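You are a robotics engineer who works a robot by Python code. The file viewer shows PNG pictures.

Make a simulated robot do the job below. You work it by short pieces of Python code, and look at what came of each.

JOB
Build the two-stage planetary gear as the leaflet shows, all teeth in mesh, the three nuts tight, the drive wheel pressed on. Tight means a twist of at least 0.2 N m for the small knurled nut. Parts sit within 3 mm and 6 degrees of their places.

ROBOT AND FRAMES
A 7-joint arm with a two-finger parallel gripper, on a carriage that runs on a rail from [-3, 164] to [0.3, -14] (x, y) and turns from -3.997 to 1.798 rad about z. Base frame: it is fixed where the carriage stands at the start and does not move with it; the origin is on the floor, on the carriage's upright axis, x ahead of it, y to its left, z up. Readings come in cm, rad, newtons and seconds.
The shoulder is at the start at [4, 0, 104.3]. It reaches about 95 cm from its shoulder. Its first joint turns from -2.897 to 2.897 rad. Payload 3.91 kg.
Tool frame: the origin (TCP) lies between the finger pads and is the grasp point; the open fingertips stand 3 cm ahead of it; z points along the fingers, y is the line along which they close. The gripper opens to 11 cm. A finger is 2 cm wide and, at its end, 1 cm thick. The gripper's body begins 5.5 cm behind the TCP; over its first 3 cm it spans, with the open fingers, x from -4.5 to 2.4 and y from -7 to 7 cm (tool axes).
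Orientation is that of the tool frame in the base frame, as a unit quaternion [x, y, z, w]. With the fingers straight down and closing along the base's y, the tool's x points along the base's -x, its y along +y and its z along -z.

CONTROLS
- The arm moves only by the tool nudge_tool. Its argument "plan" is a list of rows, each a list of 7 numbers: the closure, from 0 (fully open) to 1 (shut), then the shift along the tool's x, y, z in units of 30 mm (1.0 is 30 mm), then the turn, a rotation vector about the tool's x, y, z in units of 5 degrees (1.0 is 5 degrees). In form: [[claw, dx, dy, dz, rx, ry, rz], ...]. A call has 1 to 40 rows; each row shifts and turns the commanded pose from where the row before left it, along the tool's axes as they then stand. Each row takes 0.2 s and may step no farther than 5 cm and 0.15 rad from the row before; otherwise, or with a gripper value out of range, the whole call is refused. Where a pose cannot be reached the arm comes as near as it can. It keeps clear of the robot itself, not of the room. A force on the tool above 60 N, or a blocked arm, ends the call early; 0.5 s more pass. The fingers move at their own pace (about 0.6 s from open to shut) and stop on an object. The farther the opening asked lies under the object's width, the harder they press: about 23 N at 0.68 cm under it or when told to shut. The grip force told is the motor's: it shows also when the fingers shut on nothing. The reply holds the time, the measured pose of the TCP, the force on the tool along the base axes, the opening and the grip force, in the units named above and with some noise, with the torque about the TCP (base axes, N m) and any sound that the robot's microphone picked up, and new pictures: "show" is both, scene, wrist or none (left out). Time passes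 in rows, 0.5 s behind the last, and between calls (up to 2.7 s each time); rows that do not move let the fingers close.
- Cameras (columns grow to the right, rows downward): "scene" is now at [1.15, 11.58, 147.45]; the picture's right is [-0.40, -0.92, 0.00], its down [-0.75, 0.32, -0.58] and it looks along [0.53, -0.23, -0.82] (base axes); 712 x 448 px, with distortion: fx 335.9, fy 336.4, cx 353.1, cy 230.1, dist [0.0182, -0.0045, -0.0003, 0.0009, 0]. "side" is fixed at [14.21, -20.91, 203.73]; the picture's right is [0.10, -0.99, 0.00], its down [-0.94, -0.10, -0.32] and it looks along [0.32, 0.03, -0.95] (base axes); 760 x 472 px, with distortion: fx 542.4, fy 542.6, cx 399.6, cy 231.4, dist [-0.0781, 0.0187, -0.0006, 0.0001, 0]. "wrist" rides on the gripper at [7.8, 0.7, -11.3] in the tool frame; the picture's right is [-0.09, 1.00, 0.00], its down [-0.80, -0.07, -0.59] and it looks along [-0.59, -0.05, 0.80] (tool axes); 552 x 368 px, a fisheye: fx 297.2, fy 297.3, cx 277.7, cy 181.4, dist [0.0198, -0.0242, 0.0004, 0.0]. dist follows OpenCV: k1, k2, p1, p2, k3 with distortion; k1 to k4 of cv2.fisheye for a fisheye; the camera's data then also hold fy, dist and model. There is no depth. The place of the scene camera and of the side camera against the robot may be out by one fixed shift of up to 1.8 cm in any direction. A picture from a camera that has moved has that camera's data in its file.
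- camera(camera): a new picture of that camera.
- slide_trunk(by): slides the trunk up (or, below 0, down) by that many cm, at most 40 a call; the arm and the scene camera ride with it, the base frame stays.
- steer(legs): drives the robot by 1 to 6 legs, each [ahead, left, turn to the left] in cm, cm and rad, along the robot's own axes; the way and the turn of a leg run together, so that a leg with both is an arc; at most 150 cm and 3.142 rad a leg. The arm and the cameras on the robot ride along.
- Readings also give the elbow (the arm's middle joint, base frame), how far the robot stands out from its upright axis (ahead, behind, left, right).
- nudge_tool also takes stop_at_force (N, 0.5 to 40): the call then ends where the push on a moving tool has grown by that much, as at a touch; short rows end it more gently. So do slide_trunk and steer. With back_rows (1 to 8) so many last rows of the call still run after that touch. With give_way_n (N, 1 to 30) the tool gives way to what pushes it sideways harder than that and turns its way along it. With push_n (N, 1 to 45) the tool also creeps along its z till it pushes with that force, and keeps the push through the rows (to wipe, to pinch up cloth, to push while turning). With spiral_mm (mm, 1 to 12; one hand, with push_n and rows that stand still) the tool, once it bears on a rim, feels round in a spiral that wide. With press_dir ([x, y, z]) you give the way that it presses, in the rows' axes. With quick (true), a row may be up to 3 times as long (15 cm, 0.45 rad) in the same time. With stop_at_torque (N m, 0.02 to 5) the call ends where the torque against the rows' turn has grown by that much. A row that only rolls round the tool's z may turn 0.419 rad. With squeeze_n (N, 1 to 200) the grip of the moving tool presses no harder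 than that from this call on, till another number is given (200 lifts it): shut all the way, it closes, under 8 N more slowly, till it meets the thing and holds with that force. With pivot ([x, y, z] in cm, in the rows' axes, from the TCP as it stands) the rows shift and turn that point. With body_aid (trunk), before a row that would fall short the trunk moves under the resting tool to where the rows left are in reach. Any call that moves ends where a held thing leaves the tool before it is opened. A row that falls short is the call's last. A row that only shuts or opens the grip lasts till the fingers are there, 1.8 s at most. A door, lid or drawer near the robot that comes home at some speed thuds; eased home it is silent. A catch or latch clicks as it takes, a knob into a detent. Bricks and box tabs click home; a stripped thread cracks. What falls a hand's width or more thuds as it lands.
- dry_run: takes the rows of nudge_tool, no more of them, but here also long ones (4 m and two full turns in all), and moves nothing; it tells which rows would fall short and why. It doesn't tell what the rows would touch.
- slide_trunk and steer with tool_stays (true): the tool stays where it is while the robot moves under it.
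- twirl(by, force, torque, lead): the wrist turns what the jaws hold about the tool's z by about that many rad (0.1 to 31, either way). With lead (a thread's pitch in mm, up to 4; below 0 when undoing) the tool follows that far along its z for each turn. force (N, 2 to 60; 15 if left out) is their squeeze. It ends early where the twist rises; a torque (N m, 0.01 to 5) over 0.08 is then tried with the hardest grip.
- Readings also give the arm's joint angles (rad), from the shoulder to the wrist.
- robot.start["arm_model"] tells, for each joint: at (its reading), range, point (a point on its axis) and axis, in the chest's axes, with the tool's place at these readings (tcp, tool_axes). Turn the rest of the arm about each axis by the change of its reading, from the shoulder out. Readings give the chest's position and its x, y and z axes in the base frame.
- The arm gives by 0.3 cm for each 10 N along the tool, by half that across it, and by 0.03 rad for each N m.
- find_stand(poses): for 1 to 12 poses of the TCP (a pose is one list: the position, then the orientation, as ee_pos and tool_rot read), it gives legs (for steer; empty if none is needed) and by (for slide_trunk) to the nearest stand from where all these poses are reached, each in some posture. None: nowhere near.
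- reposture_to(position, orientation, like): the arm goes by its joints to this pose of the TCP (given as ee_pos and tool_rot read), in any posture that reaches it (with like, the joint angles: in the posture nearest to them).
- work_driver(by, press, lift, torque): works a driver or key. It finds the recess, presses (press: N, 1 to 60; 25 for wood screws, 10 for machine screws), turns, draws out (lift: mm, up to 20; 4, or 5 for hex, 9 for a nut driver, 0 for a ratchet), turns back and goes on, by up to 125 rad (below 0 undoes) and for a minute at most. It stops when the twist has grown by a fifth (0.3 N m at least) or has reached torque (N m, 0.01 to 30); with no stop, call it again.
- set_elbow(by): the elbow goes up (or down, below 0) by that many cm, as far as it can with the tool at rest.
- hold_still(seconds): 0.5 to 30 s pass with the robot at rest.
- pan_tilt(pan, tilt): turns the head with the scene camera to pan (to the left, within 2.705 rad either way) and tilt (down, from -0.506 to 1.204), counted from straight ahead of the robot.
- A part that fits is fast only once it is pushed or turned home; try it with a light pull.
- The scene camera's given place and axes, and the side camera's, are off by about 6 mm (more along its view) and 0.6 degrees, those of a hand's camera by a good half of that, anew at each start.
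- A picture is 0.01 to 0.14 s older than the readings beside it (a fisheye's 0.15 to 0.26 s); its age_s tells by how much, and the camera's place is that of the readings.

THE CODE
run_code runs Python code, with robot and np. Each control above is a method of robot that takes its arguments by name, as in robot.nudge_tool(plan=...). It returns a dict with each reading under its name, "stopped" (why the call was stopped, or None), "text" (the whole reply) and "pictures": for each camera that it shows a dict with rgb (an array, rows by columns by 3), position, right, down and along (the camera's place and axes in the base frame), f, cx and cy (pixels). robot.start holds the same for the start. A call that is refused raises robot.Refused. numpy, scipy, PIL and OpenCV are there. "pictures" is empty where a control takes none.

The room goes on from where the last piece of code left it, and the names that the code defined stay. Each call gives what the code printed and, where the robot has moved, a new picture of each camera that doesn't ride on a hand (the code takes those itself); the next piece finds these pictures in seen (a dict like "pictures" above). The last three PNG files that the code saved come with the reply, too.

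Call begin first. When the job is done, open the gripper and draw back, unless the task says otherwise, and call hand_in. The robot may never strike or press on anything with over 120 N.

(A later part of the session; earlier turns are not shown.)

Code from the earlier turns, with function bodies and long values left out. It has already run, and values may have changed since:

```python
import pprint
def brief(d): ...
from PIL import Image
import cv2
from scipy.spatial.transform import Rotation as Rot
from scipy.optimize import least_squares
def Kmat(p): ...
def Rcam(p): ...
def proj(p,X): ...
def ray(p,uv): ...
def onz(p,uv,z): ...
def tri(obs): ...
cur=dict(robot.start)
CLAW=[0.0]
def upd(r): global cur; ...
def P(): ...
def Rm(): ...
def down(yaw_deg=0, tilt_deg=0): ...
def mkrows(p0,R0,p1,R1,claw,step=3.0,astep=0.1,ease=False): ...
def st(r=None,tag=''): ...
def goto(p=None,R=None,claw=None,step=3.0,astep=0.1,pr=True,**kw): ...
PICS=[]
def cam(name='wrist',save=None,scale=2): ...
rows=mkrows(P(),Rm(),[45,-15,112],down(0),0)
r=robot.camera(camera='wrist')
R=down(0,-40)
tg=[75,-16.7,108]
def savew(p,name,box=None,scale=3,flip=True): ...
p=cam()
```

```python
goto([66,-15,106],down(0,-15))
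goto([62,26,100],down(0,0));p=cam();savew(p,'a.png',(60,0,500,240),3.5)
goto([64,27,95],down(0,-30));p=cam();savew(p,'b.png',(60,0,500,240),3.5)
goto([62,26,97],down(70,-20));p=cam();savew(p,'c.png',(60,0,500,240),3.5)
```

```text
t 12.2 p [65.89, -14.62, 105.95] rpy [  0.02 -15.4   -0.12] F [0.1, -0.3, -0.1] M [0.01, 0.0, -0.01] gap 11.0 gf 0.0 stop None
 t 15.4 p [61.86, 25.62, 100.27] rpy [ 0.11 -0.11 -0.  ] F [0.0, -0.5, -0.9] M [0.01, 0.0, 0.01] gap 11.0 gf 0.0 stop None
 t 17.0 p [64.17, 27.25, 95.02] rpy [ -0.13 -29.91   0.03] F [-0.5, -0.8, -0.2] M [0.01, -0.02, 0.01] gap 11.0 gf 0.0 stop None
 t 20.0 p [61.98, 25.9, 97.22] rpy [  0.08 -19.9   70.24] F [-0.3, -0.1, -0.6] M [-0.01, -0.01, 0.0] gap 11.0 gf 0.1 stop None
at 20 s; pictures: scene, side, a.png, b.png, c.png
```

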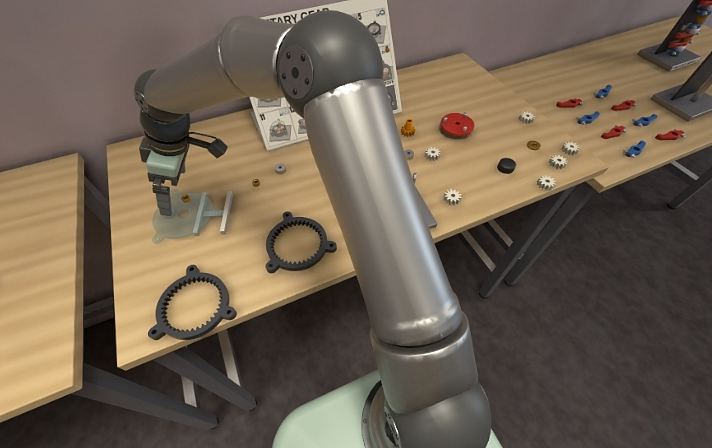

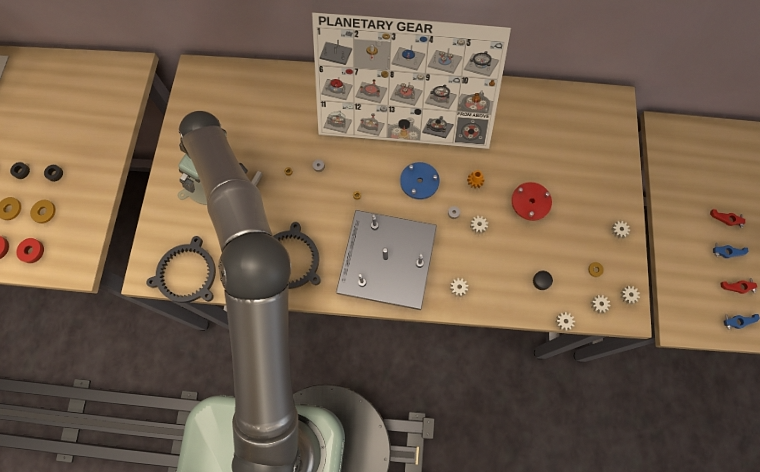

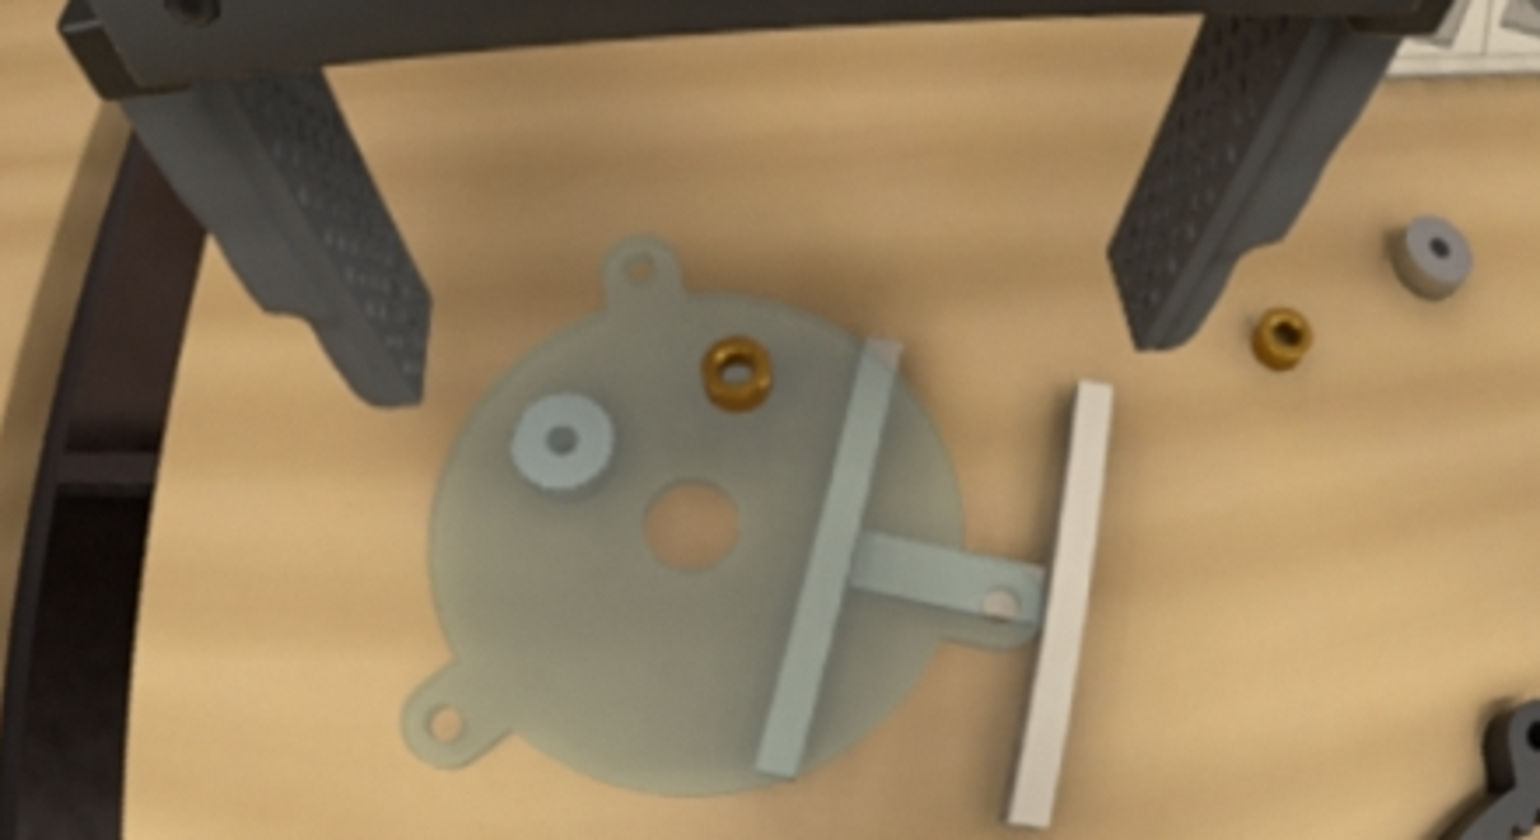

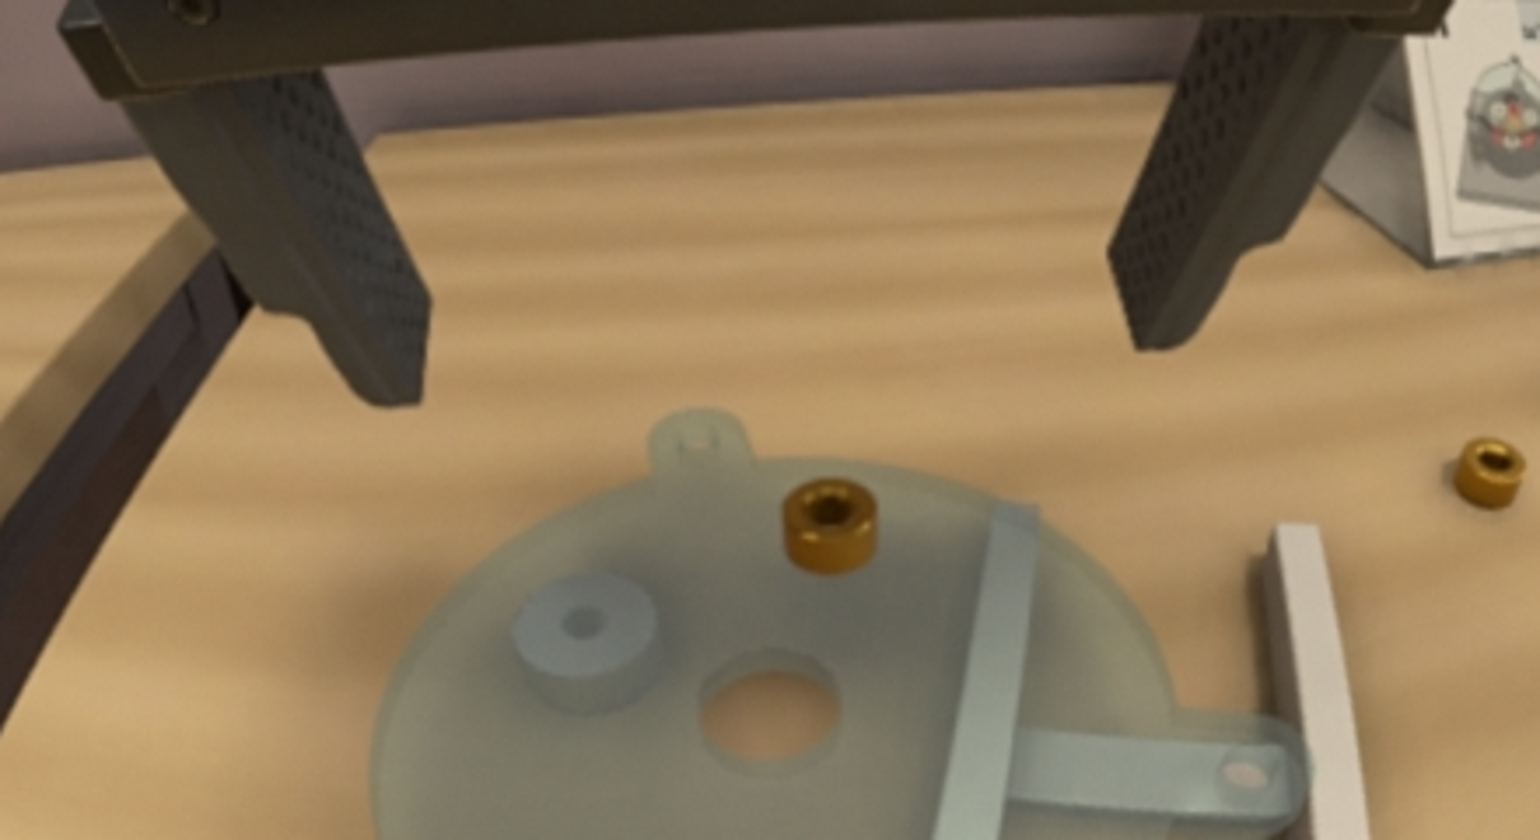

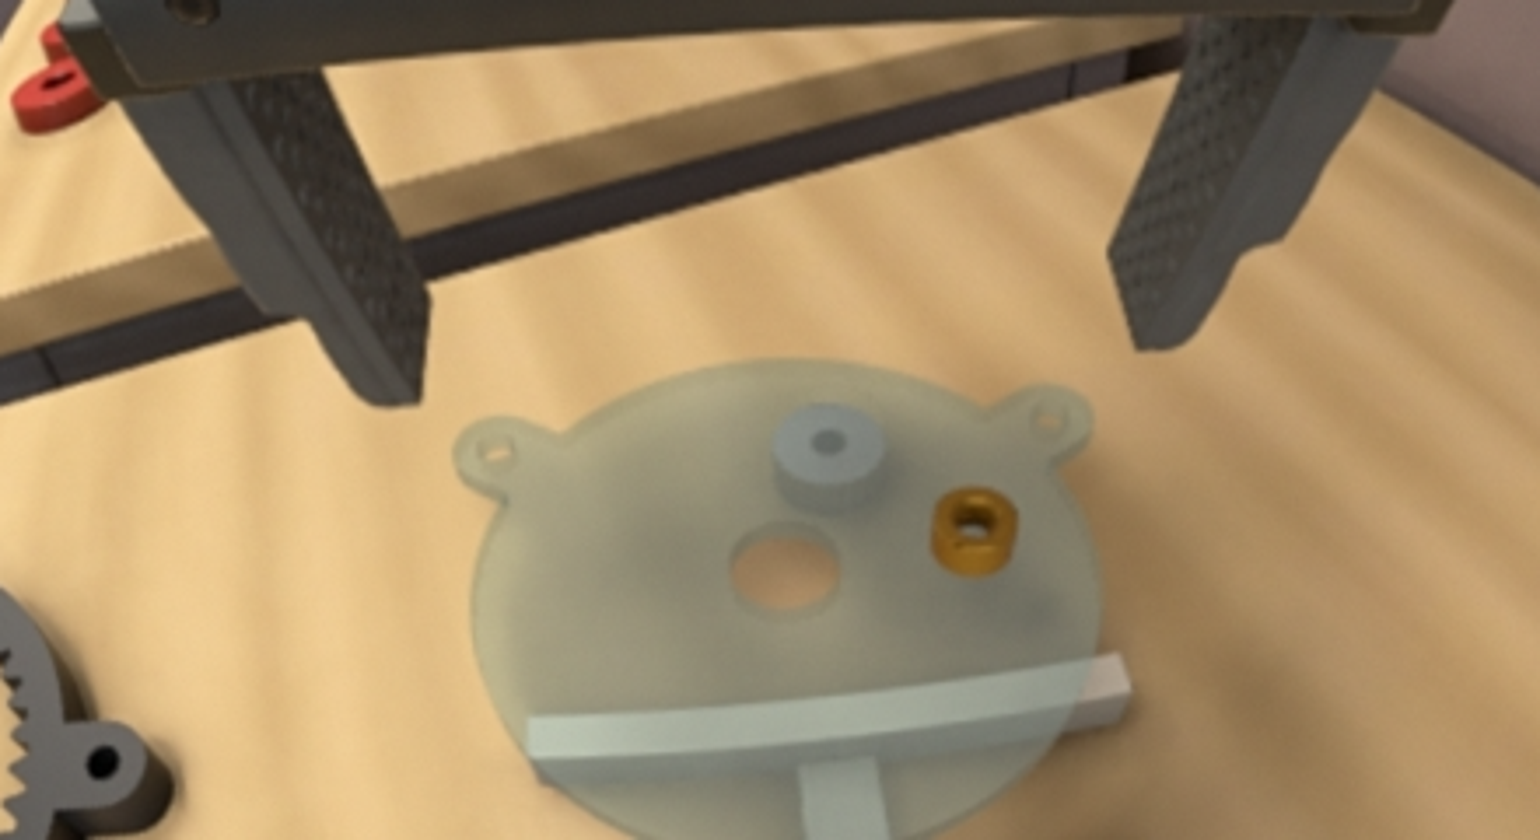

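```python
goto([60,20,104],down(30,0))
goto([46,-15,100],down(0,0))
for i in range(4):
    r=upd(robot.hold_still(seconds=0.5)); print(r['t'],r['ee_pos'],r['tool_rot'],r['ft_force'],r['joint angles'])
r=upd(robot.nudge_tool(plan=[[0,0,0,0,0,0,0]],show='wrist')); print(r['text']); pprint.pprint(brief(r)['pictures'])
for i in range(3):
    p=cam(); print(p['position'],p['along'],p['right'],p['age_s'])
savew(p,'a.png',(60,0,500,240),3.5)
```

```text
t 22.1 p [59.85, 20.05, 103.78] rpy [-0.06 -0.22 29.66] F [-0.7, 1.0, -0.5] M [0.0, 0.01, 0.0] gap 11.0 gf 0.1 stop None
 t 25.1 p [46.07, -14.95, 100.12] rpy [ 0.23 -0.23  0.46] F [0.5, 0.3, 0.1] M [0.01, 0.0, -0.02] gap 11.0 gf 0.1 stop None
25.6 [46.09, -14.95, 100.11] [-0.004, 1.0, 0.002, 0.001] [-0.7, 0.5, 0.0] [0.429, 0.279, 0.101, 1.958, -0.03, 0.906, -0.321]
26.1 [46.09, -14.94, 100.1] [-0.004, 1.0, 0.002, 0.001] [0.1, 0.9, 0.3] [0.429, 0.279, 0.101, 1.958, -0.03, 0.906, -0.321]
26.6 [46.09, -14.94, 100.11] [-0.004, 1.0, 0.002, 0.001] [-1.0, 0.9, 0.9] [0.429, 0.279, 0.101, 1.958, -0.03, 0.906, -0.321]
27.1 [46.09, -14.94, 100.11] [-0.004, 1.0, 0.002, 0.001] [-0.6, 0.0, -0.3] [0.429, 0.279, 0.101, 1.958, -0.03, 0.906, -0.321]
t: 27.4
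ee_pos: [46.09, -14.94, 100.11]
tool_rot: [-0.004, 1.0, 0.002, 0.001]
ft_force: [0.1, 0.5, 0.5]
mean force: [0.21, -0.25, 0.21]
moment: [0.0, 0.04, 0.0]
finger_gap: 11.0
gripper_force: 0.0
joint angles: [0.429, 0.279, 0.101, 1.958, -0.03, 0.906, -0.321]
elbow: [16.91, -5.66, 139.77]
joints allow a turn about the tool's z of: [4.363, -3.665]
trunk travel left (down, up): [-48.8, 10.2]
robot x, y, heading: [0.27, 0.04, 0.001]
stands out: [51.6, 20.9, 185.2, 35.2]
chest position: [0.01, -0.0, 104.36]
chest axes: [[1.0, 0.0, 0.0], [0.0, 1.0, 0.0], [0.0, 0.0, 1.0]]
head pan, tilt: [-0.408, 0.956]
{'wrist': {'age_s': 0.215,
           'along': array([ 0.595, -0.043, -0.803]),
           'cx': 277.7,
           'cy': 181.4,
           'dist': array([ 0.02 , -0.024,  0.   ,  0.   ]),
           'down': array([ 0.8  , -0.066,  0.596]),
           'f': 297.2,
           'fy': 297.3,
           'model': 'fisheye',
           'position': array([ 38.36, -14.29, 111.33]),
           'rgb': (368, 552, 3),
           'right': array([0.079, 0.997, 0.004])}}
[ 38.36 -14.29 111.33] [ 0.595 -0.043 -0.803] [0.079 0.997 0.004] 0.215
[ 38.36 -14.29 111.33] [ 0.595 -0.043 -0.803] [0.079 0.997 0.004] 0.215
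[ 38.36 -14.29 111.33] [ 0.595 -0.043 -0.803] [0.079 0.997 0.004] 0.215
at 27 s; pictures: scene, side, a.png
```

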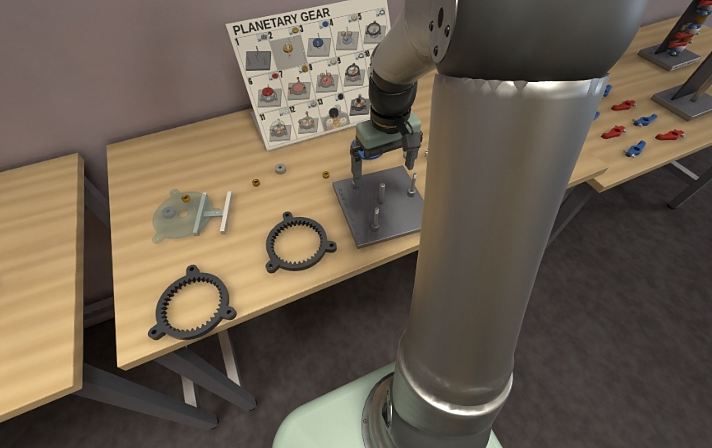

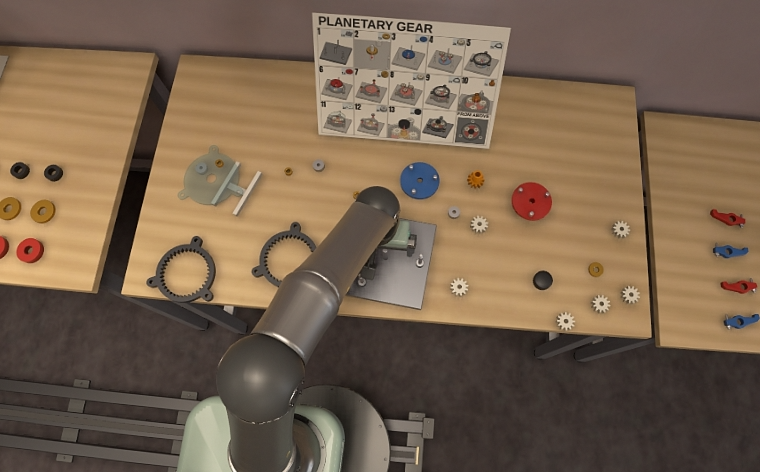

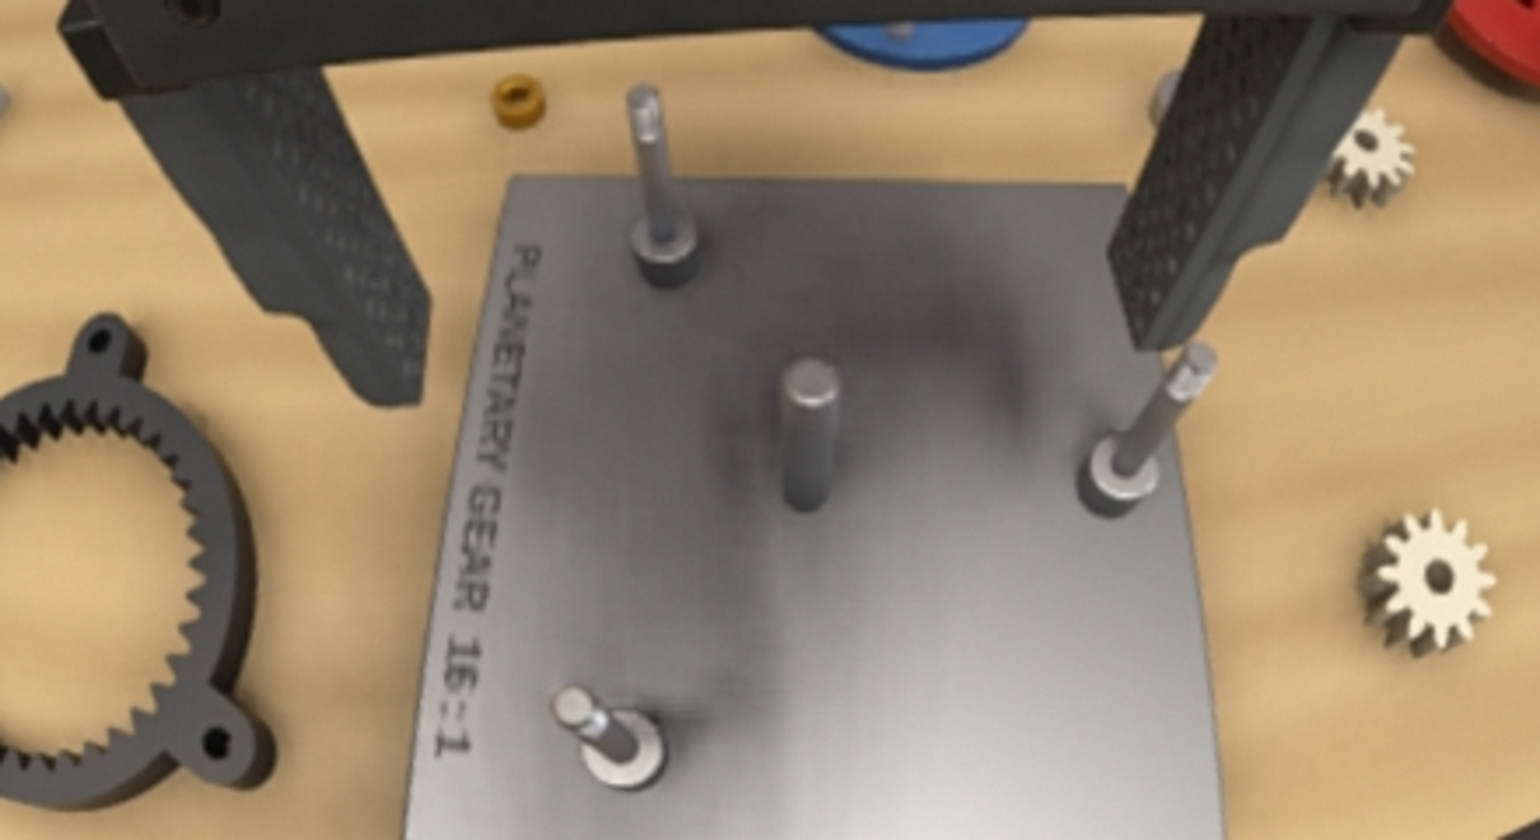

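```python
def settle(n=1):
    return upd(robot.nudge_tool(plan=[[CLAW[0],0,0,0,0,0,0]]*n))
def move(p=None,R=None,claw=None,step=3.0,astep=0.1,tol=0.025,atol=0.15,it=3,pr=True):
    p=P() if p is None else np.array(p,float); R=Rm() if R is None else R
    r=goto(p,R,claw,step,astep,pr=False)
    for i in range(it):
        if r['stopped']: break
        r=settle()
        if np.linalg.norm(P()-p)<tol and np.degrees((Rm().inv()*R).magnitude())<atol: break
        if np.linalg.norm(P()-p)>1.5: print('far off',P(),p); break
        r=goto(p,R,claw,pr=False)
    else: r=settle()
    if pr: st(r)
    return r
W0=robot.start['pictures']['wrist']
Rce=Rcam(W0)@np.array(robot.start['arm_model']['tool_axes']).T   # rows: cam axes in tool frame
tce=np.array(robot.start['arm_model']['tool_axes'])@(np.array(W0['position'])-np.array(robot.start['ee_pos']))
print(Rce,tce)
G=np.array([41.8,-31.9,84.8])
CAL=[]
def viewpose(G,yaw,tilt,off):
    R=down(yaw,tilt); return G-R.apply(off),R
for yaw,tilt,off in [(0,0,(0,0,13)),(0,0,(3,4,13)),(0,0,(-4,-3,20)),(0,-25,(0,0,14)),(45,0,(0,0,13)),(90,0,(0,0,13)),(90,0,(0,0,7)),(90,-25,(0,0,13)),(90,15,(0,0,14)),(135,0,(0,0,13))]:
    p_,R_=viewpose(G,yaw,tilt,off)
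    move(p_,R_); CAL.append(cam())
def sheet(ims,name,cols=4):
    h,w=ims[0].shape[:2]; rows=(len(ims)+cols-1)//cols
    out=np.zeros((rows*h,cols*w,3),np.uint8)
    for i,im in enumerate(ims): out[(i//cols)*h:(i//cols+1)*h,(i%cols)*w:(i%cols+1)*w]=im
    Image.fromarray(out).save(name)
sheet([p['rgb'][:240] for p in CAL],'a.png',3)
```

```text
[[-0.089  0.996  0.   ]
 [-0.801 -0.071 -0.595]
 [-0.593 -0.053  0.804]] [  7.8     0.589 -11.43 ]
 t 31.8 p [41.9, -31.91, 97.64] rpy [ 0.34 -0.23 -0.  ] F [0.0, 0.3, 0.7] M [0.01, -0.01, -0.02] gap 11.0 gf 0.1 stop None
 t 35.6 p [44.68, -35.89, 97.81] rpy [ 0.    0.   -0.34] F [-0.1, -0.4, 0.2] M [0.0, 0.03, 0.0] gap 11.0 gf 0.1 stop None
 t 39.8 p [37.67, -28.98, 104.73] rpy [ 0.    0.   -0.11] F [0.3, 0.5, -0.5] M [0.0, 0.02, -0.02] gap 11.0 gf 0.1 stop None
 t 43.9 p [35.86, -31.78, 97.68] rpy [ -0.22 -25.07  -0.07] F [0.6, -0.8, 0.2] M [0.02, 0.01, 0.0] gap 11.0 gf 0.0 stop None
 t 48.7 p [41.89, -32.01, 97.77] rpy [-0.09 -0.21 44.67] F [0.6, 0.0, 0.5] M [0.06, 0.01, 0.0] gap 11.0 gf 0.0 stop None
 t 53.5 p [41.81, -31.95, 97.98] rpy [ 0.4  -0.24 90.16] F [0.5, 0.3, -0.2] M [0.02, -0.03, -0.05] gap 11.0 gf 0.1 stop None
 t 57.6 p [41.67, -31.76, 91.72] rpy [-0.08 -0.08 89.84] F [-0.4, 0.1, -1.7] M [0.0, 0.01, 0.03] gap 11.0 gf 0.0 stop None
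 t 61.6 p [41.9, -37.24, 96.48] rpy [ -0.16 -24.83  89.95] F [-0.5, 0.0, 0.5] M [-0.02, 0.0, 0.04] gap 11.0 gf 0.0 stop None
 t 66.2 p [41.8, -28.49, 98.43] rpy [-0.08 14.87 89.99] F [0.8, 0.3, -0.3] M [-0.01, -0.03, 0.04] gap 11.0 gf 0.1 stop None
 t 71.3 p [41.61, -31.84, 97.96] rpy [  0.02   0.26 134.72] F [0.8, -1.0, -0.1] M [-0.02, 0.01, -0.01] gap 11.0 gf 0.0 stop None
at 71 s; pictures: scene, side, a.png
```

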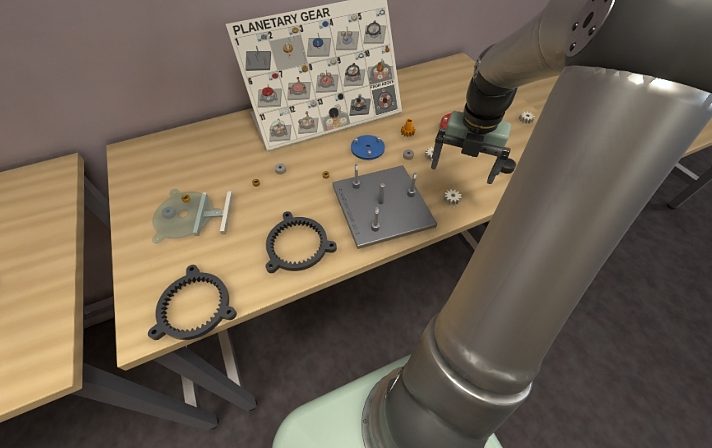

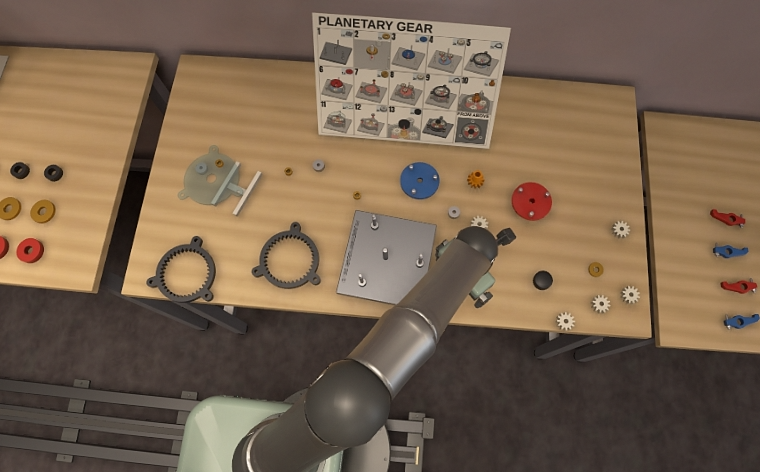

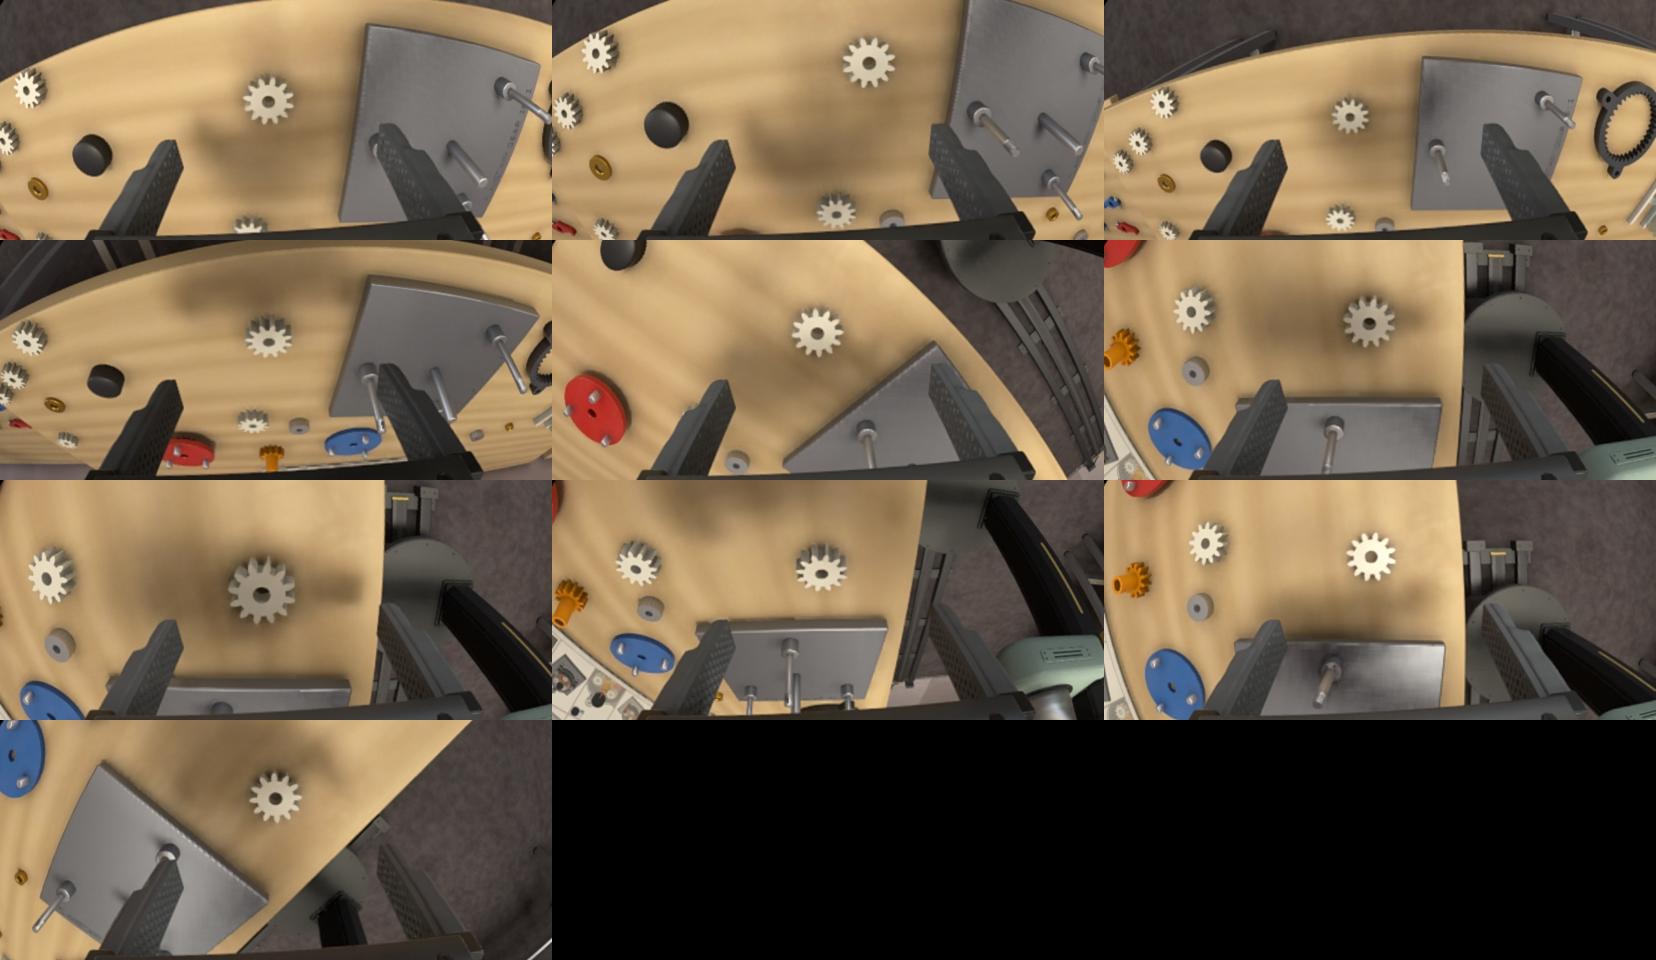

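```python
AM=robot.start['arm_model']
def fk(q,chest=None,axes=None):
    pts=np.array(AM['point']);ax=np.array(AM['axis']);dq=np.array(q)-np.array(AM['at'])
    p=np.array(AM['tcp'],float);R=np.array(AM['tool_axes']).T
    for i in range(6,-1,-1):
        Ri=Rot.from_rotvec(ax[i]/np.linalg.norm(ax[i])*dq[i]).as_matrix()
        p=pts[i]+Ri@(p-pts[i]);R=Ri@R
    chest=np.array(cur['chest position']) if chest is None else chest
    A=np.array(cur['chest axes']).T if axes is None else axes
    return chest+A@p,Rot.from_matrix(A@R)
def toolfromcam(p,t=np.array([7.8,0.7,-11.3])):
    R=Rot.from_matrix(Rcam(p).T@Rce); return np.array(p['position'])-R.apply(t),R
def rpy(R): return (R*Rot.from_quat([0,1,0,0]).inv()).as_euler('xyz',degrees=True)
for p in CAL:
    a,Ra=toolfromcam(p);b,Rb=fk(p['q'])
    print(p['tcp'],a-p['tcp'],b-p['tcp'],'|',rpy(Rot.from_quat(p['quat'])),rpy(Ra),rpy(Rb))
print()
for d in [(0,0,0),(0.05,0,0),(0.05,0,0),(0.05,0,0),(-0.05,0,0),(-0.05,0,0),(-0.05,0,0),(0,0,0),(0,0,-0.1),(0,0,0.1),(0.5,0,0),(-0.5,0,0)]:
    dt=Rm().inv().apply(d)/3
    r=upd(robot.nudge_tool(plan=[[0,*map(float,dt),0,0,0]])); r=settle(); p=cam(); a,Ra=toolfromcam(p);b,Rb=fk(p['q'])
    print(d,P(),a,b,rpy(Rm()),rpy(Ra),rpy(Rb))
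```

```text
[ 41.9  -31.91  97.64] [-0.002  0.02   0.015] [-0.003 -0.075  0.094] | [ 0.344 -0.229 -0.001] [0.343 0.009 0.017] [ 0.281 -0.057 -0.068]
[ 44.68 -35.89  97.81] [ 0.087  0.018 -0.101] [ 0.123 -0.022 -0.015] | [ 0.     0.    -0.344] [ 0.04   0.004 -0.218] [ 0.042 -0.081 -0.304]
[ 37.67 -28.98 104.73] [0.052 0.093 0.103] [-0.065  0.112  0.032] | [ 0.     0.    -0.115] [ 0.149  0.039 -0.05 ] [-0.013  0.042 -0.048]
[ 35.86 -31.78  97.68] [-0.102  0.028 -0.085] [-0.07   0.032 -0.071] | [ -0.22  -25.07   -0.069] [ -0.132 -25.039  -0.079] [ -0.043 -25.13   -0.169]
[ 41.89 -32.01  97.77] [-0.037  0.002  0.072] [0.007 0.094 0.06 ] | [-0.087 -0.212 44.667] [-0.192 -0.069 44.702] [-0.111 -0.158 44.686]
[ 41.81 -31.95  97.98] [-0.037  0.004 -0.2  ] [-0.064  0.075 -0.123] | [ 0.405 -0.244 90.161] [ 0.382 -0.328 89.943] [ 0.448 -0.349 90.014]
[ 41.67 -31.76  91.72] [ 0.151 -0.188 -0.027] [ 0.072 -0.107  0.111] | [-0.081 -0.081 89.838] [-0.06  -0.013 89.932] [-0.124 -0.105 89.962]
[ 41.9  -37.24  96.48] [ 0.155 -0.056  0.136] [ 0.002 -0.182  0.197] | [ -0.155 -24.829  89.951] [ -0.281 -24.745  90.099] [ -0.272 -24.626  90.103]
[ 41.8  -28.49  98.43] [-0.079  0.008 -0.022] [0.002 0.096 0.047] | [-0.083 14.873 89.989] [-0.158 14.875 89.998] [-0.139 14.799 89.932]
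[ 41.61 -31.84  97.96] [ 0.067 -0.152 -0.101] [0.027 0.001 0.004] | [  0.018   0.256 134.716] [ -0.003   0.45  134.765] [  0.002   0.315 134.664]

(0, 0, 0) [ 41.62 -31.83  97.96] [ 41.687 -31.982  97.859] [ 41.637 -31.839  97.964] [  0.018   0.256 134.716] [ -0.005   0.452 134.772] [  0.002   0.315 134.664]
(0.05, 0, 0) [ 41.77 -31.88  97.87] [ 41.895 -31.834  97.927] [ 41.738 -31.844  97.868] [  0.018   0.256 134.716] [  0.068   0.382 134.794] [  0.027   0.229 134.704]
(0.05, 0, 0) [ 41.77 -31.87  97.87] [ 41.886 -31.825  97.937] [ 41.738 -31.844  97.868] [  0.018   0.256 134.716] [  0.066   0.387 134.792] [  0.027   0.229 134.704]
(0.05, 0, 0) [ 41.77 -31.87  97.87] [ 41.887 -31.825  97.937] [ 41.738 -31.844  97.868] [  0.018   0.256 134.716] [  0.065   0.389 134.791] [  0.027   0.229 134.704]
(-0.05, 0, 0) [ 41.65 -31.83  97.89] [ 41.705 -31.892  97.9  ] [ 41.637 -31.839  97.964] [  0.018   0.256 134.716] [  0.018   0.37  134.751] [  0.002   0.315 134.664]
(-0.05, 0, 0) [ 41.6  -31.77  97.86] [ 41.568 -31.897  97.949] [ 41.564 -31.752  97.889] [  0.018   0.256 134.716] [  0.091   0.294 134.811] [  0.016   0.257 134.703]
(-0.05, 0, 0) [ 41.6  -31.77  97.86] [ 41.576 -31.907  97.95 ] [ 41.564 -31.752  97.889] [  0.018   0.256 134.716] [  0.094   0.289 134.818] [  0.016   0.257 134.703]
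(0, 0, 0) [ 41.6  -31.77  97.86] [ 41.576 -31.897  97.95 ] [ 41.564 -31.752  97.889] [  0.018   0.256 134.716] [  0.093   0.288 134.819] [  0.016   0.257 134.703]
(0, 0, -0.1) [ 41.63 -31.74  97.77] [ 41.652 -31.755  97.794] [ 41.552 -31.767  97.813] [  0.018   0.256 134.716] [  0.031   0.339 134.811] [  0.067   0.28  134.783]
(0, 0, 0.1) [ 41.49 -31.76  97.9 ] [ 41.689 -31.838  97.829] [ 41.565 -31.71   97.996] [  0.018   0.256 134.716] [  0.069   0.367 134.735] [  0.027   0.269 134.749]
(0.5, 0, 0) [ 42.06 -31.83  97.76] [ 42.215 -31.78   97.71 ] [ 42.089 -31.754  97.846] [  0.018   0.256 134.716] [  0.131   0.359 134.674] [  0.022   0.256 134.705]
(-0.5, 0, 0) [ 41.64 -31.7   97.93] [ 41.767 -31.886  97.941] [ 41.647 -31.717  97.963] [  0.018   0.256 134.716] [  0.024   0.359 134.801] [ -0.016   0.27  134.673]
at 80 s; pictures: scene, side
```

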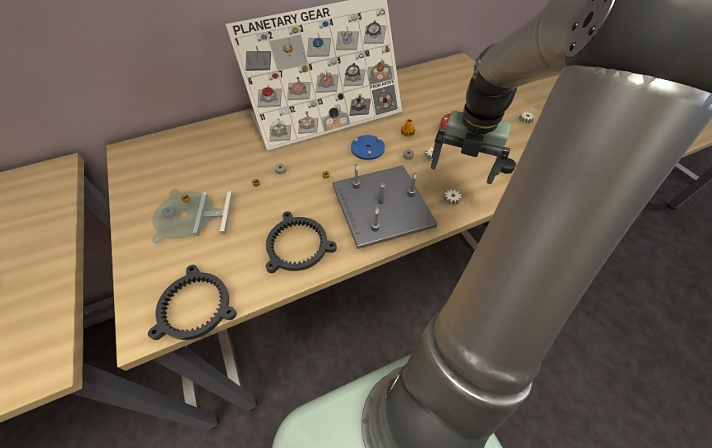

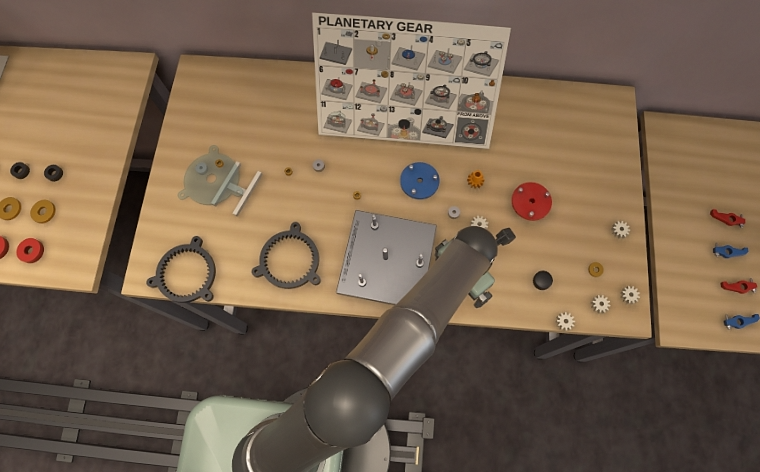

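```python
from scipy import ndimage as ndi
def rect(p,c,z,half=3.0,res=0.02,interp=cv2.INTER_CUBIC):
    # top-down: picture up = +x, picture left = +y
    n=int(2*half/res)+1; t=(np.arange(n)-(n-1)/2)*res
    X=c[0]-t[:,None]+0*t[None,:];Y=c[1]-t[None,:]+0*t[:,None]
    uv=proj(p,np.c_[X.ravel(),Y.ravel(),np.full(X.size,z)]).astype(np.float32)
    return cv2.remap(p['rgb'],uv[:,0].reshape(n,n),uv[:,1].reshape(n,n),interp)
ims=[rect(p,G,84.8,3.5,0.02) for p in CAL]
sheet(ims,'a.png',5)
# rough triangulation of the hole
uvs=[(268.5,101.5),(869-552,63),(1350-1104,116.5),(268.5,342-240),(817-552,333-240),(1369-1104,323-240),(262,595-480),(822-552,573.5-480),(1371-1104,556.5-480),(275.5,799-720)]
print(tri(list(zip(CAL,uvs))))
```

```text
(array([ 42.619, -32.678,  86.62 ]), [array([-0.7,  0. ]), array([-0.1, -0.3]), array([ 0.3, -0.4]), array([0.5, 1.1]), array([0.4, 0.1]), array([-0.1,  0.2]), array([ 1.3, -0.3]), array([ 1.1, -0.6]), array([-1. , -0.9]), array([-1.4, -0.3])])
at 80 s; pictures: a.png
```

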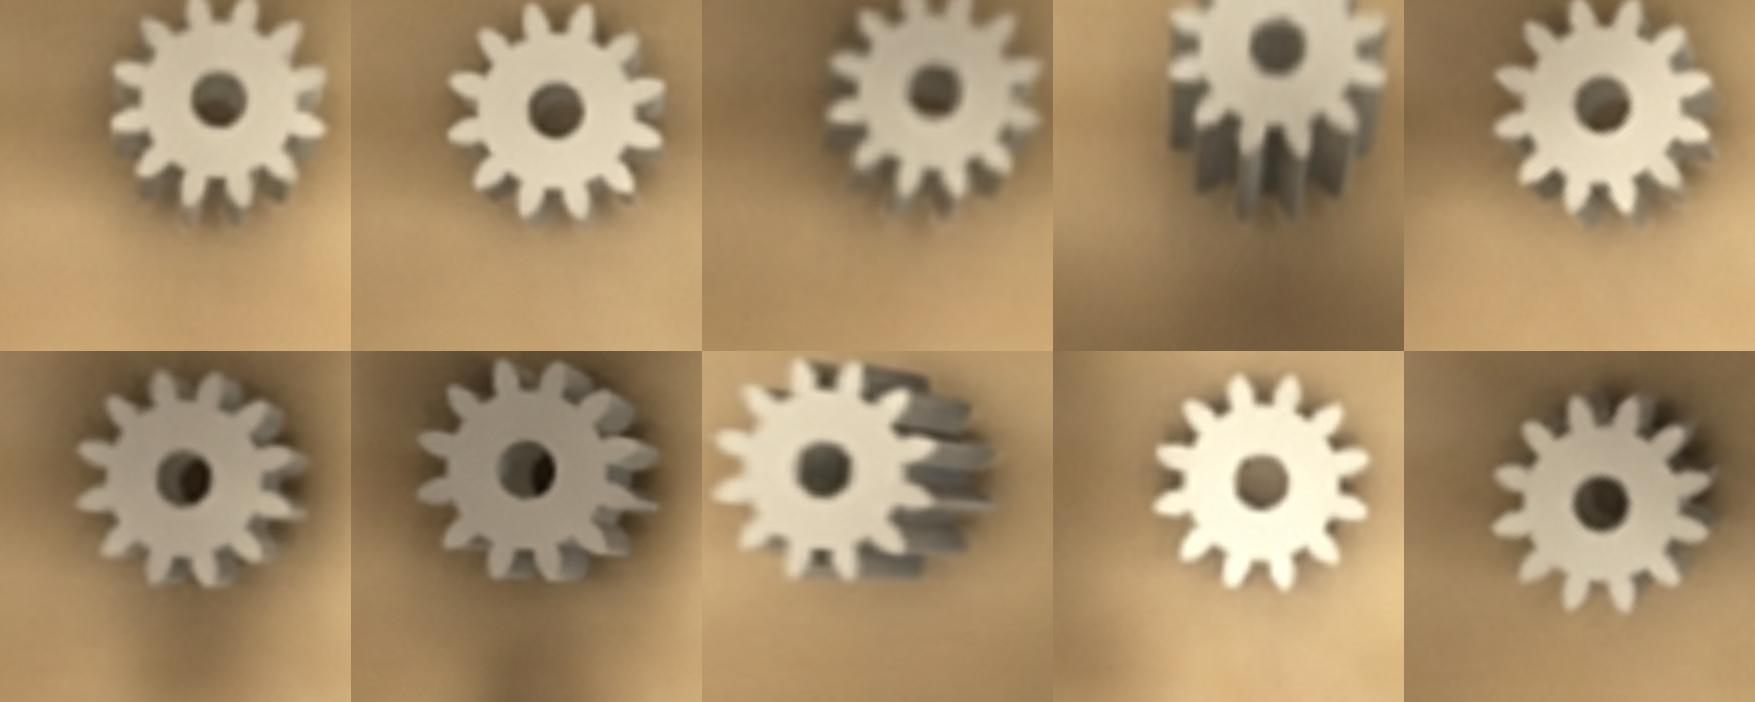

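```python
def feat(p,kind):
    key='F_'+kind
    if key not in p:
        im=p['rgb'].astype(np.float32)
        r,g,b=im[...,0],im[...,1],im[...,2]
        f={'gray':(r+g+b)/3,'b':b,'r':r,'g':g,'rb':r-b,'br':b-r,'rg':r-g,'sat':255*(r-b)/(r+b+10)}[kind]
        p[key]=ndi.spline_filter(ndi.gaussian_filter(f,0.4),3)
    return p[key]
def samp(F,uv): return ndi.map_coordinates(F,[uv[...,1],uv[...,0]],order=3,prefilter=False,mode='nearest')
def find_edges(p,X,T,N,kind='gray',pol=0,w=3.0,minmag=2.0):
    # X points, T tangents, N outward normals (3D). pol=+1: inside brighter; -1: inside darker; 0: any
    u=proj(p,X);t=proj(p,X+0.01*T)-u;t/=np.linalg.norm(t,axis=1)[:,None]+1e-12
    n=np.c_[t[:,1],-t[:,0]];no=proj(p,X+0.01*N)-u;n*=np.where((n*no).sum(1)<0,-1,1)[:,None]
    s=np.arange(-w,w+1e-6,0.125)
    pts=u[:,None,:]+s[None,:,None]*n[:,None,:]
    if kind=='rgb':
        g=np.sqrt(sum((samp(feat(p,k),pts-0.5*n[:,None,:])-samp(feat(p,k),pts+0.5*n[:,None,:]))**2 for k in 'rgb')/3)
    else:
        F=feat(p,kind)
        g=samp(F,pts-0.5*n[:,None,:])-samp(F,pts+0.5*n[:,None,:])
        g=np.abs(g) if pol==0 else g*pol
    k=g.argmax(1);i=np.arange(len(u));mag=g[i,k]
    ok=(k>0)&(k<len(s)-1)&(mag>minmag)
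    kk=np.clip(k,1,len(s)-2);a,b,c=g[i,kk-1],g[i,kk],g[i,kk+1]
    d=s[kk]+0.125*np.clip(0.5*(a-c)/(a-2*b+c-1e-9),-1,1)
    H,W=p['rgb'].shape[:2]
    ok&=(u[:,0]>3)&(u[:,0]<W-4)&(u[:,1]>3)&(u[:,1]<H-4)
    e=u+d[:,None]*n
    if p.get('mask') is not None:
        ok&=~p['mask'][np.clip(e[:,1].round().astype(int),0,H-1),np.clip(e[:,0].round().astype(int),0,W-1)]
    return e,n,ok,mag
def fit(pics,model,x0,free=None,ws=(4,2.5,1.5,1.5),fs=0.3,prior=None,pr=False):
    # model(x,p)-> list of (X,T,N,kind,pol)
    if isinstance(pics,dict): pics=[pics]
    x=np.array(x0,float);free=list(range(len(x))) if free is None else list(free)
    for w in ws:
        obs=[[find_edges(p,X,T,N,kind,pol,w) for (X,T,N,kind,pol) in model(x,p)] for p in pics]
        def res(v):
            xx=x.copy();xx[free]=v;out=[]
            for p,ob in zip(pics,obs):
                for (X,*_),(e,n,ok,mag) in zip(model(xx,p),ob):
                    out.append((((proj(p,X)-e)*n).sum(1))[ok])
            if prior is not None: out.append(prior(xx))
            return np.concatenate(out)
        s=least_squares(res,x[free],loss='cauchy',f_scale=max(fs,w/4),x_scale=1.0)
        x[free]=s.x
    r=s.fun; nall=sum(len(o[2]) for ob in obs for o in ob)
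    info=dict(n=len(r),nall=nall,mad=float(np.median(np.abs(r))),inl=float((np.abs(r)<0.5).sum()/max(nall,1)),obs=obs)
    if pr: print(np.round(x,3),'n',info['n'],'/',nall,'mad %.2f inl %.2f'%(info['mad'],info['inl']))
    return x,info
def circ(c,r,n=48,a0=0,a1=360,sign=1):
    a=np.radians(np.linspace(a0,a1,n,endpoint=(a1-a0)<360)); N=np.c_[np.cos(a),np.sin(a),0*a]
    return np.array(c)+r*N,np.c_[-np.sin(a),np.cos(a),0*a],N*sign
def inv_(a): return np.tan(a)-a
def gear_outline(c,ph,z=12,m=0.3,th=0.42,ra=2.1,rf=1.425,sc=1.0,root=True,tip=True):
    rp=z*m/2;rb=rp*np.cos(np.radians(20))
    def half(r): return th/2/rp+inv_(np.radians(20))-inv_(np.arccos(np.minimum(1,rb/r)))
    X=[];T=[];N=[]
    rr=np.linspace(1.6,ra-0.1,4)
    for k in range(z):
        a0=np.radians(ph)+2*np.pi*k/z
        for sg in (-1,1):
            a=a0+sg*half(rr);a2=a0+sg*half(rr+0.001)
            p1=np.c_[rr*np.cos(a),rr*np.sin(a)];p2=np.c_[(rr+.001)*np.cos(a2),(rr+.001)*np.sin(a2)]
            t=(p2-p1)/np.linalg.norm(p2-p1,axis=1)[:,None]
            X.append(p1);T.append(t);N.append(sg*np.c_[-t[:,1],t[:,0]])
        for on,r_,a in ((tip,ra,a0),(root,rf,a0+np.pi/z)):
            if on: X.append([[r_*np.cos(a),r_*np.sin(a)]]);T.append([[-np.sin(a),np.cos(a)]]);N.append([[np.cos(a),np.sin(a)]])
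    f=lambda L:np.c_[np.vstack(L),np.zeros(len(np.vstack(L)))]
    return f(X)*sc+np.array(c),f(T),f(N)
def m_gear(x,p):  # x,y,z,phase,th,ra,rf,rh
    return [(*gear_outline(x[:3],x[3],th=x[4],ra=x[5],rf=x[6]),'b',1),(*circ(x[:3],x[7],32,sign=-1),'b',1)]
def overlay(p,curves,c=None,half=70,scale=6,col=(255,0,0),flip=True,pts=None):
    uv=np.vstack([proj(p,cv[0]) for cv in curves])
    c=uv.mean(0) if c is None else np.array(c)
    M=np.array([[scale,0,-scale*(c[0]-half)],[0,scale,-scale*(c[1]-half)]],float)
    im=cv2.warpAffine(p['rgb'],M,(int(2*half*scale),int(2*half*scale)),flags=cv2.INTER_CUBIC)
    for q in uv:
        a=M@[q[0],q[1],1]; cv2.circle(im,(int(round(a[0])),int(round(a[1]))),1,col,-1)
    return np.ascontiguousarray(im[::-1,::-1]) if flip else im
x0=[42.62,-32.68,86.62,14,0.42,2.07,1.425,0.53]
ims=[];GF=[]
for p in CAL:
    x,info=fit(p,m_gear,x0,[0,1,3],ws=(3,2)); x,info=fit(p,m_gear,x,[0,1,3,4,5,6,7],ws=(1.5,1.5),pr=True);GF.append(x)
    ims.append(overlay(p,m_gear(x,p),half=40,scale=4))
sheet(ims,'a.png',5)
print('small steps, all with the first pose:')
pp=PICS[-12:]
for p in pp:
    q=dict(p);q.update({k:pp[0][k] for k in ('position','right','down','along')})
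    x,info=fit(q,m_gear,GF[-1],[0,1,3],ws=(3,2,1.5));print(np.round(x[:4]-GF[-1][:4],3),np.array(p['q']))
```

```text
[ 42.617 -32.662  86.62   13.342   0.41    2.025   1.444   0.513] n 152 / 152 mad 0.11 inl 0.98
[ 42.633 -32.692  86.62   13.399   0.414   2.031   1.444   0.512] n 152 / 152 mad 0.11 inl 0.99
[ 42.696 -32.769  86.62   13.193   0.423   2.023   1.448   0.495] n 152 / 152 mad 0.12 inl 1.00
[ 42.477 -32.718  86.62   13.257   0.414   2.023   1.427   0.508] n 152 / 152 mad 0.12 inl 0.99
[ 42.657 -32.706  86.62   13.365   0.418   2.04    1.447   0.516] n 152 / 152 mad 0.12 inl 0.99
[ 42.631 -32.654  86.62   13.204   0.413   2.033   1.442   0.51 ] n 152 / 152 mad 0.13 inl 0.98
[ 42.743 -32.693  86.62   13.281   0.403   2.035   1.432   0.518] n 152 / 152 mad 0.16 inl 0.96
[ 42.781 -32.601  86.62   13.201   0.408   2.039   1.445   0.499] n 152 / 152 mad 0.13 inl 0.99
[ 42.567 -32.6    86.62   13.358   0.42    2.029   1.447   0.511] n 152 / 152 mad 0.12 inl 0.99
[ 42.575 -32.755  86.62   13.334   0.42    2.038   1.441   0.509] n 152 / 152 mad 0.12 inl 0.98
small steps, all with the first pose:
[0.003 0.003 0.    0.026] [ 1.03   0.436  0.412  1.829 -0.216  0.915 -2.871]
[-0.089  0.044  0.     0.011] [ 1.028  0.44   0.412  1.826 -0.218  0.916 -2.869]
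[-0.087  0.042  0.     0.008] [ 1.028  0.44   0.412  1.826 -0.218  0.916 -2.869]
[-0.087  0.043  0.     0.019] [ 1.028  0.44   0.412  1.826 -0.218  0.916 -2.869]
[0.008 0.006 0.    0.024] [ 1.03   0.436  0.412  1.829 -0.216  0.915 -2.871]
[ 0.102 -0.035  0.     0.059] [ 1.03   0.435  0.412  1.833 -0.216  0.913 -2.871]
[ 0.094 -0.034  0.     0.077] [ 1.03   0.435  0.412  1.833 -0.216  0.913 -2.871]
[ 0.095 -0.036  0.     0.082] [ 1.03   0.435  0.412  1.833 -0.216  0.913 -2.871]
[ 0.076 -0.013  0.    -0.028] [ 1.03   0.436  0.412  1.834 -0.218  0.911 -2.871]
[ 0.11  -0.047  0.     0.017] [ 1.031  0.433  0.414  1.833 -0.216  0.915 -2.871]
[-0.34  -0.018  0.     0.435] [ 1.021  0.445  0.412  1.819 -0.22   0.918 -2.862]
[ 0.025 -0.102  0.     0.007] [ 1.03   0.435  0.414  1.831 -0.216  0.915 -2.869]
at 80 s; pictures: a.png
```

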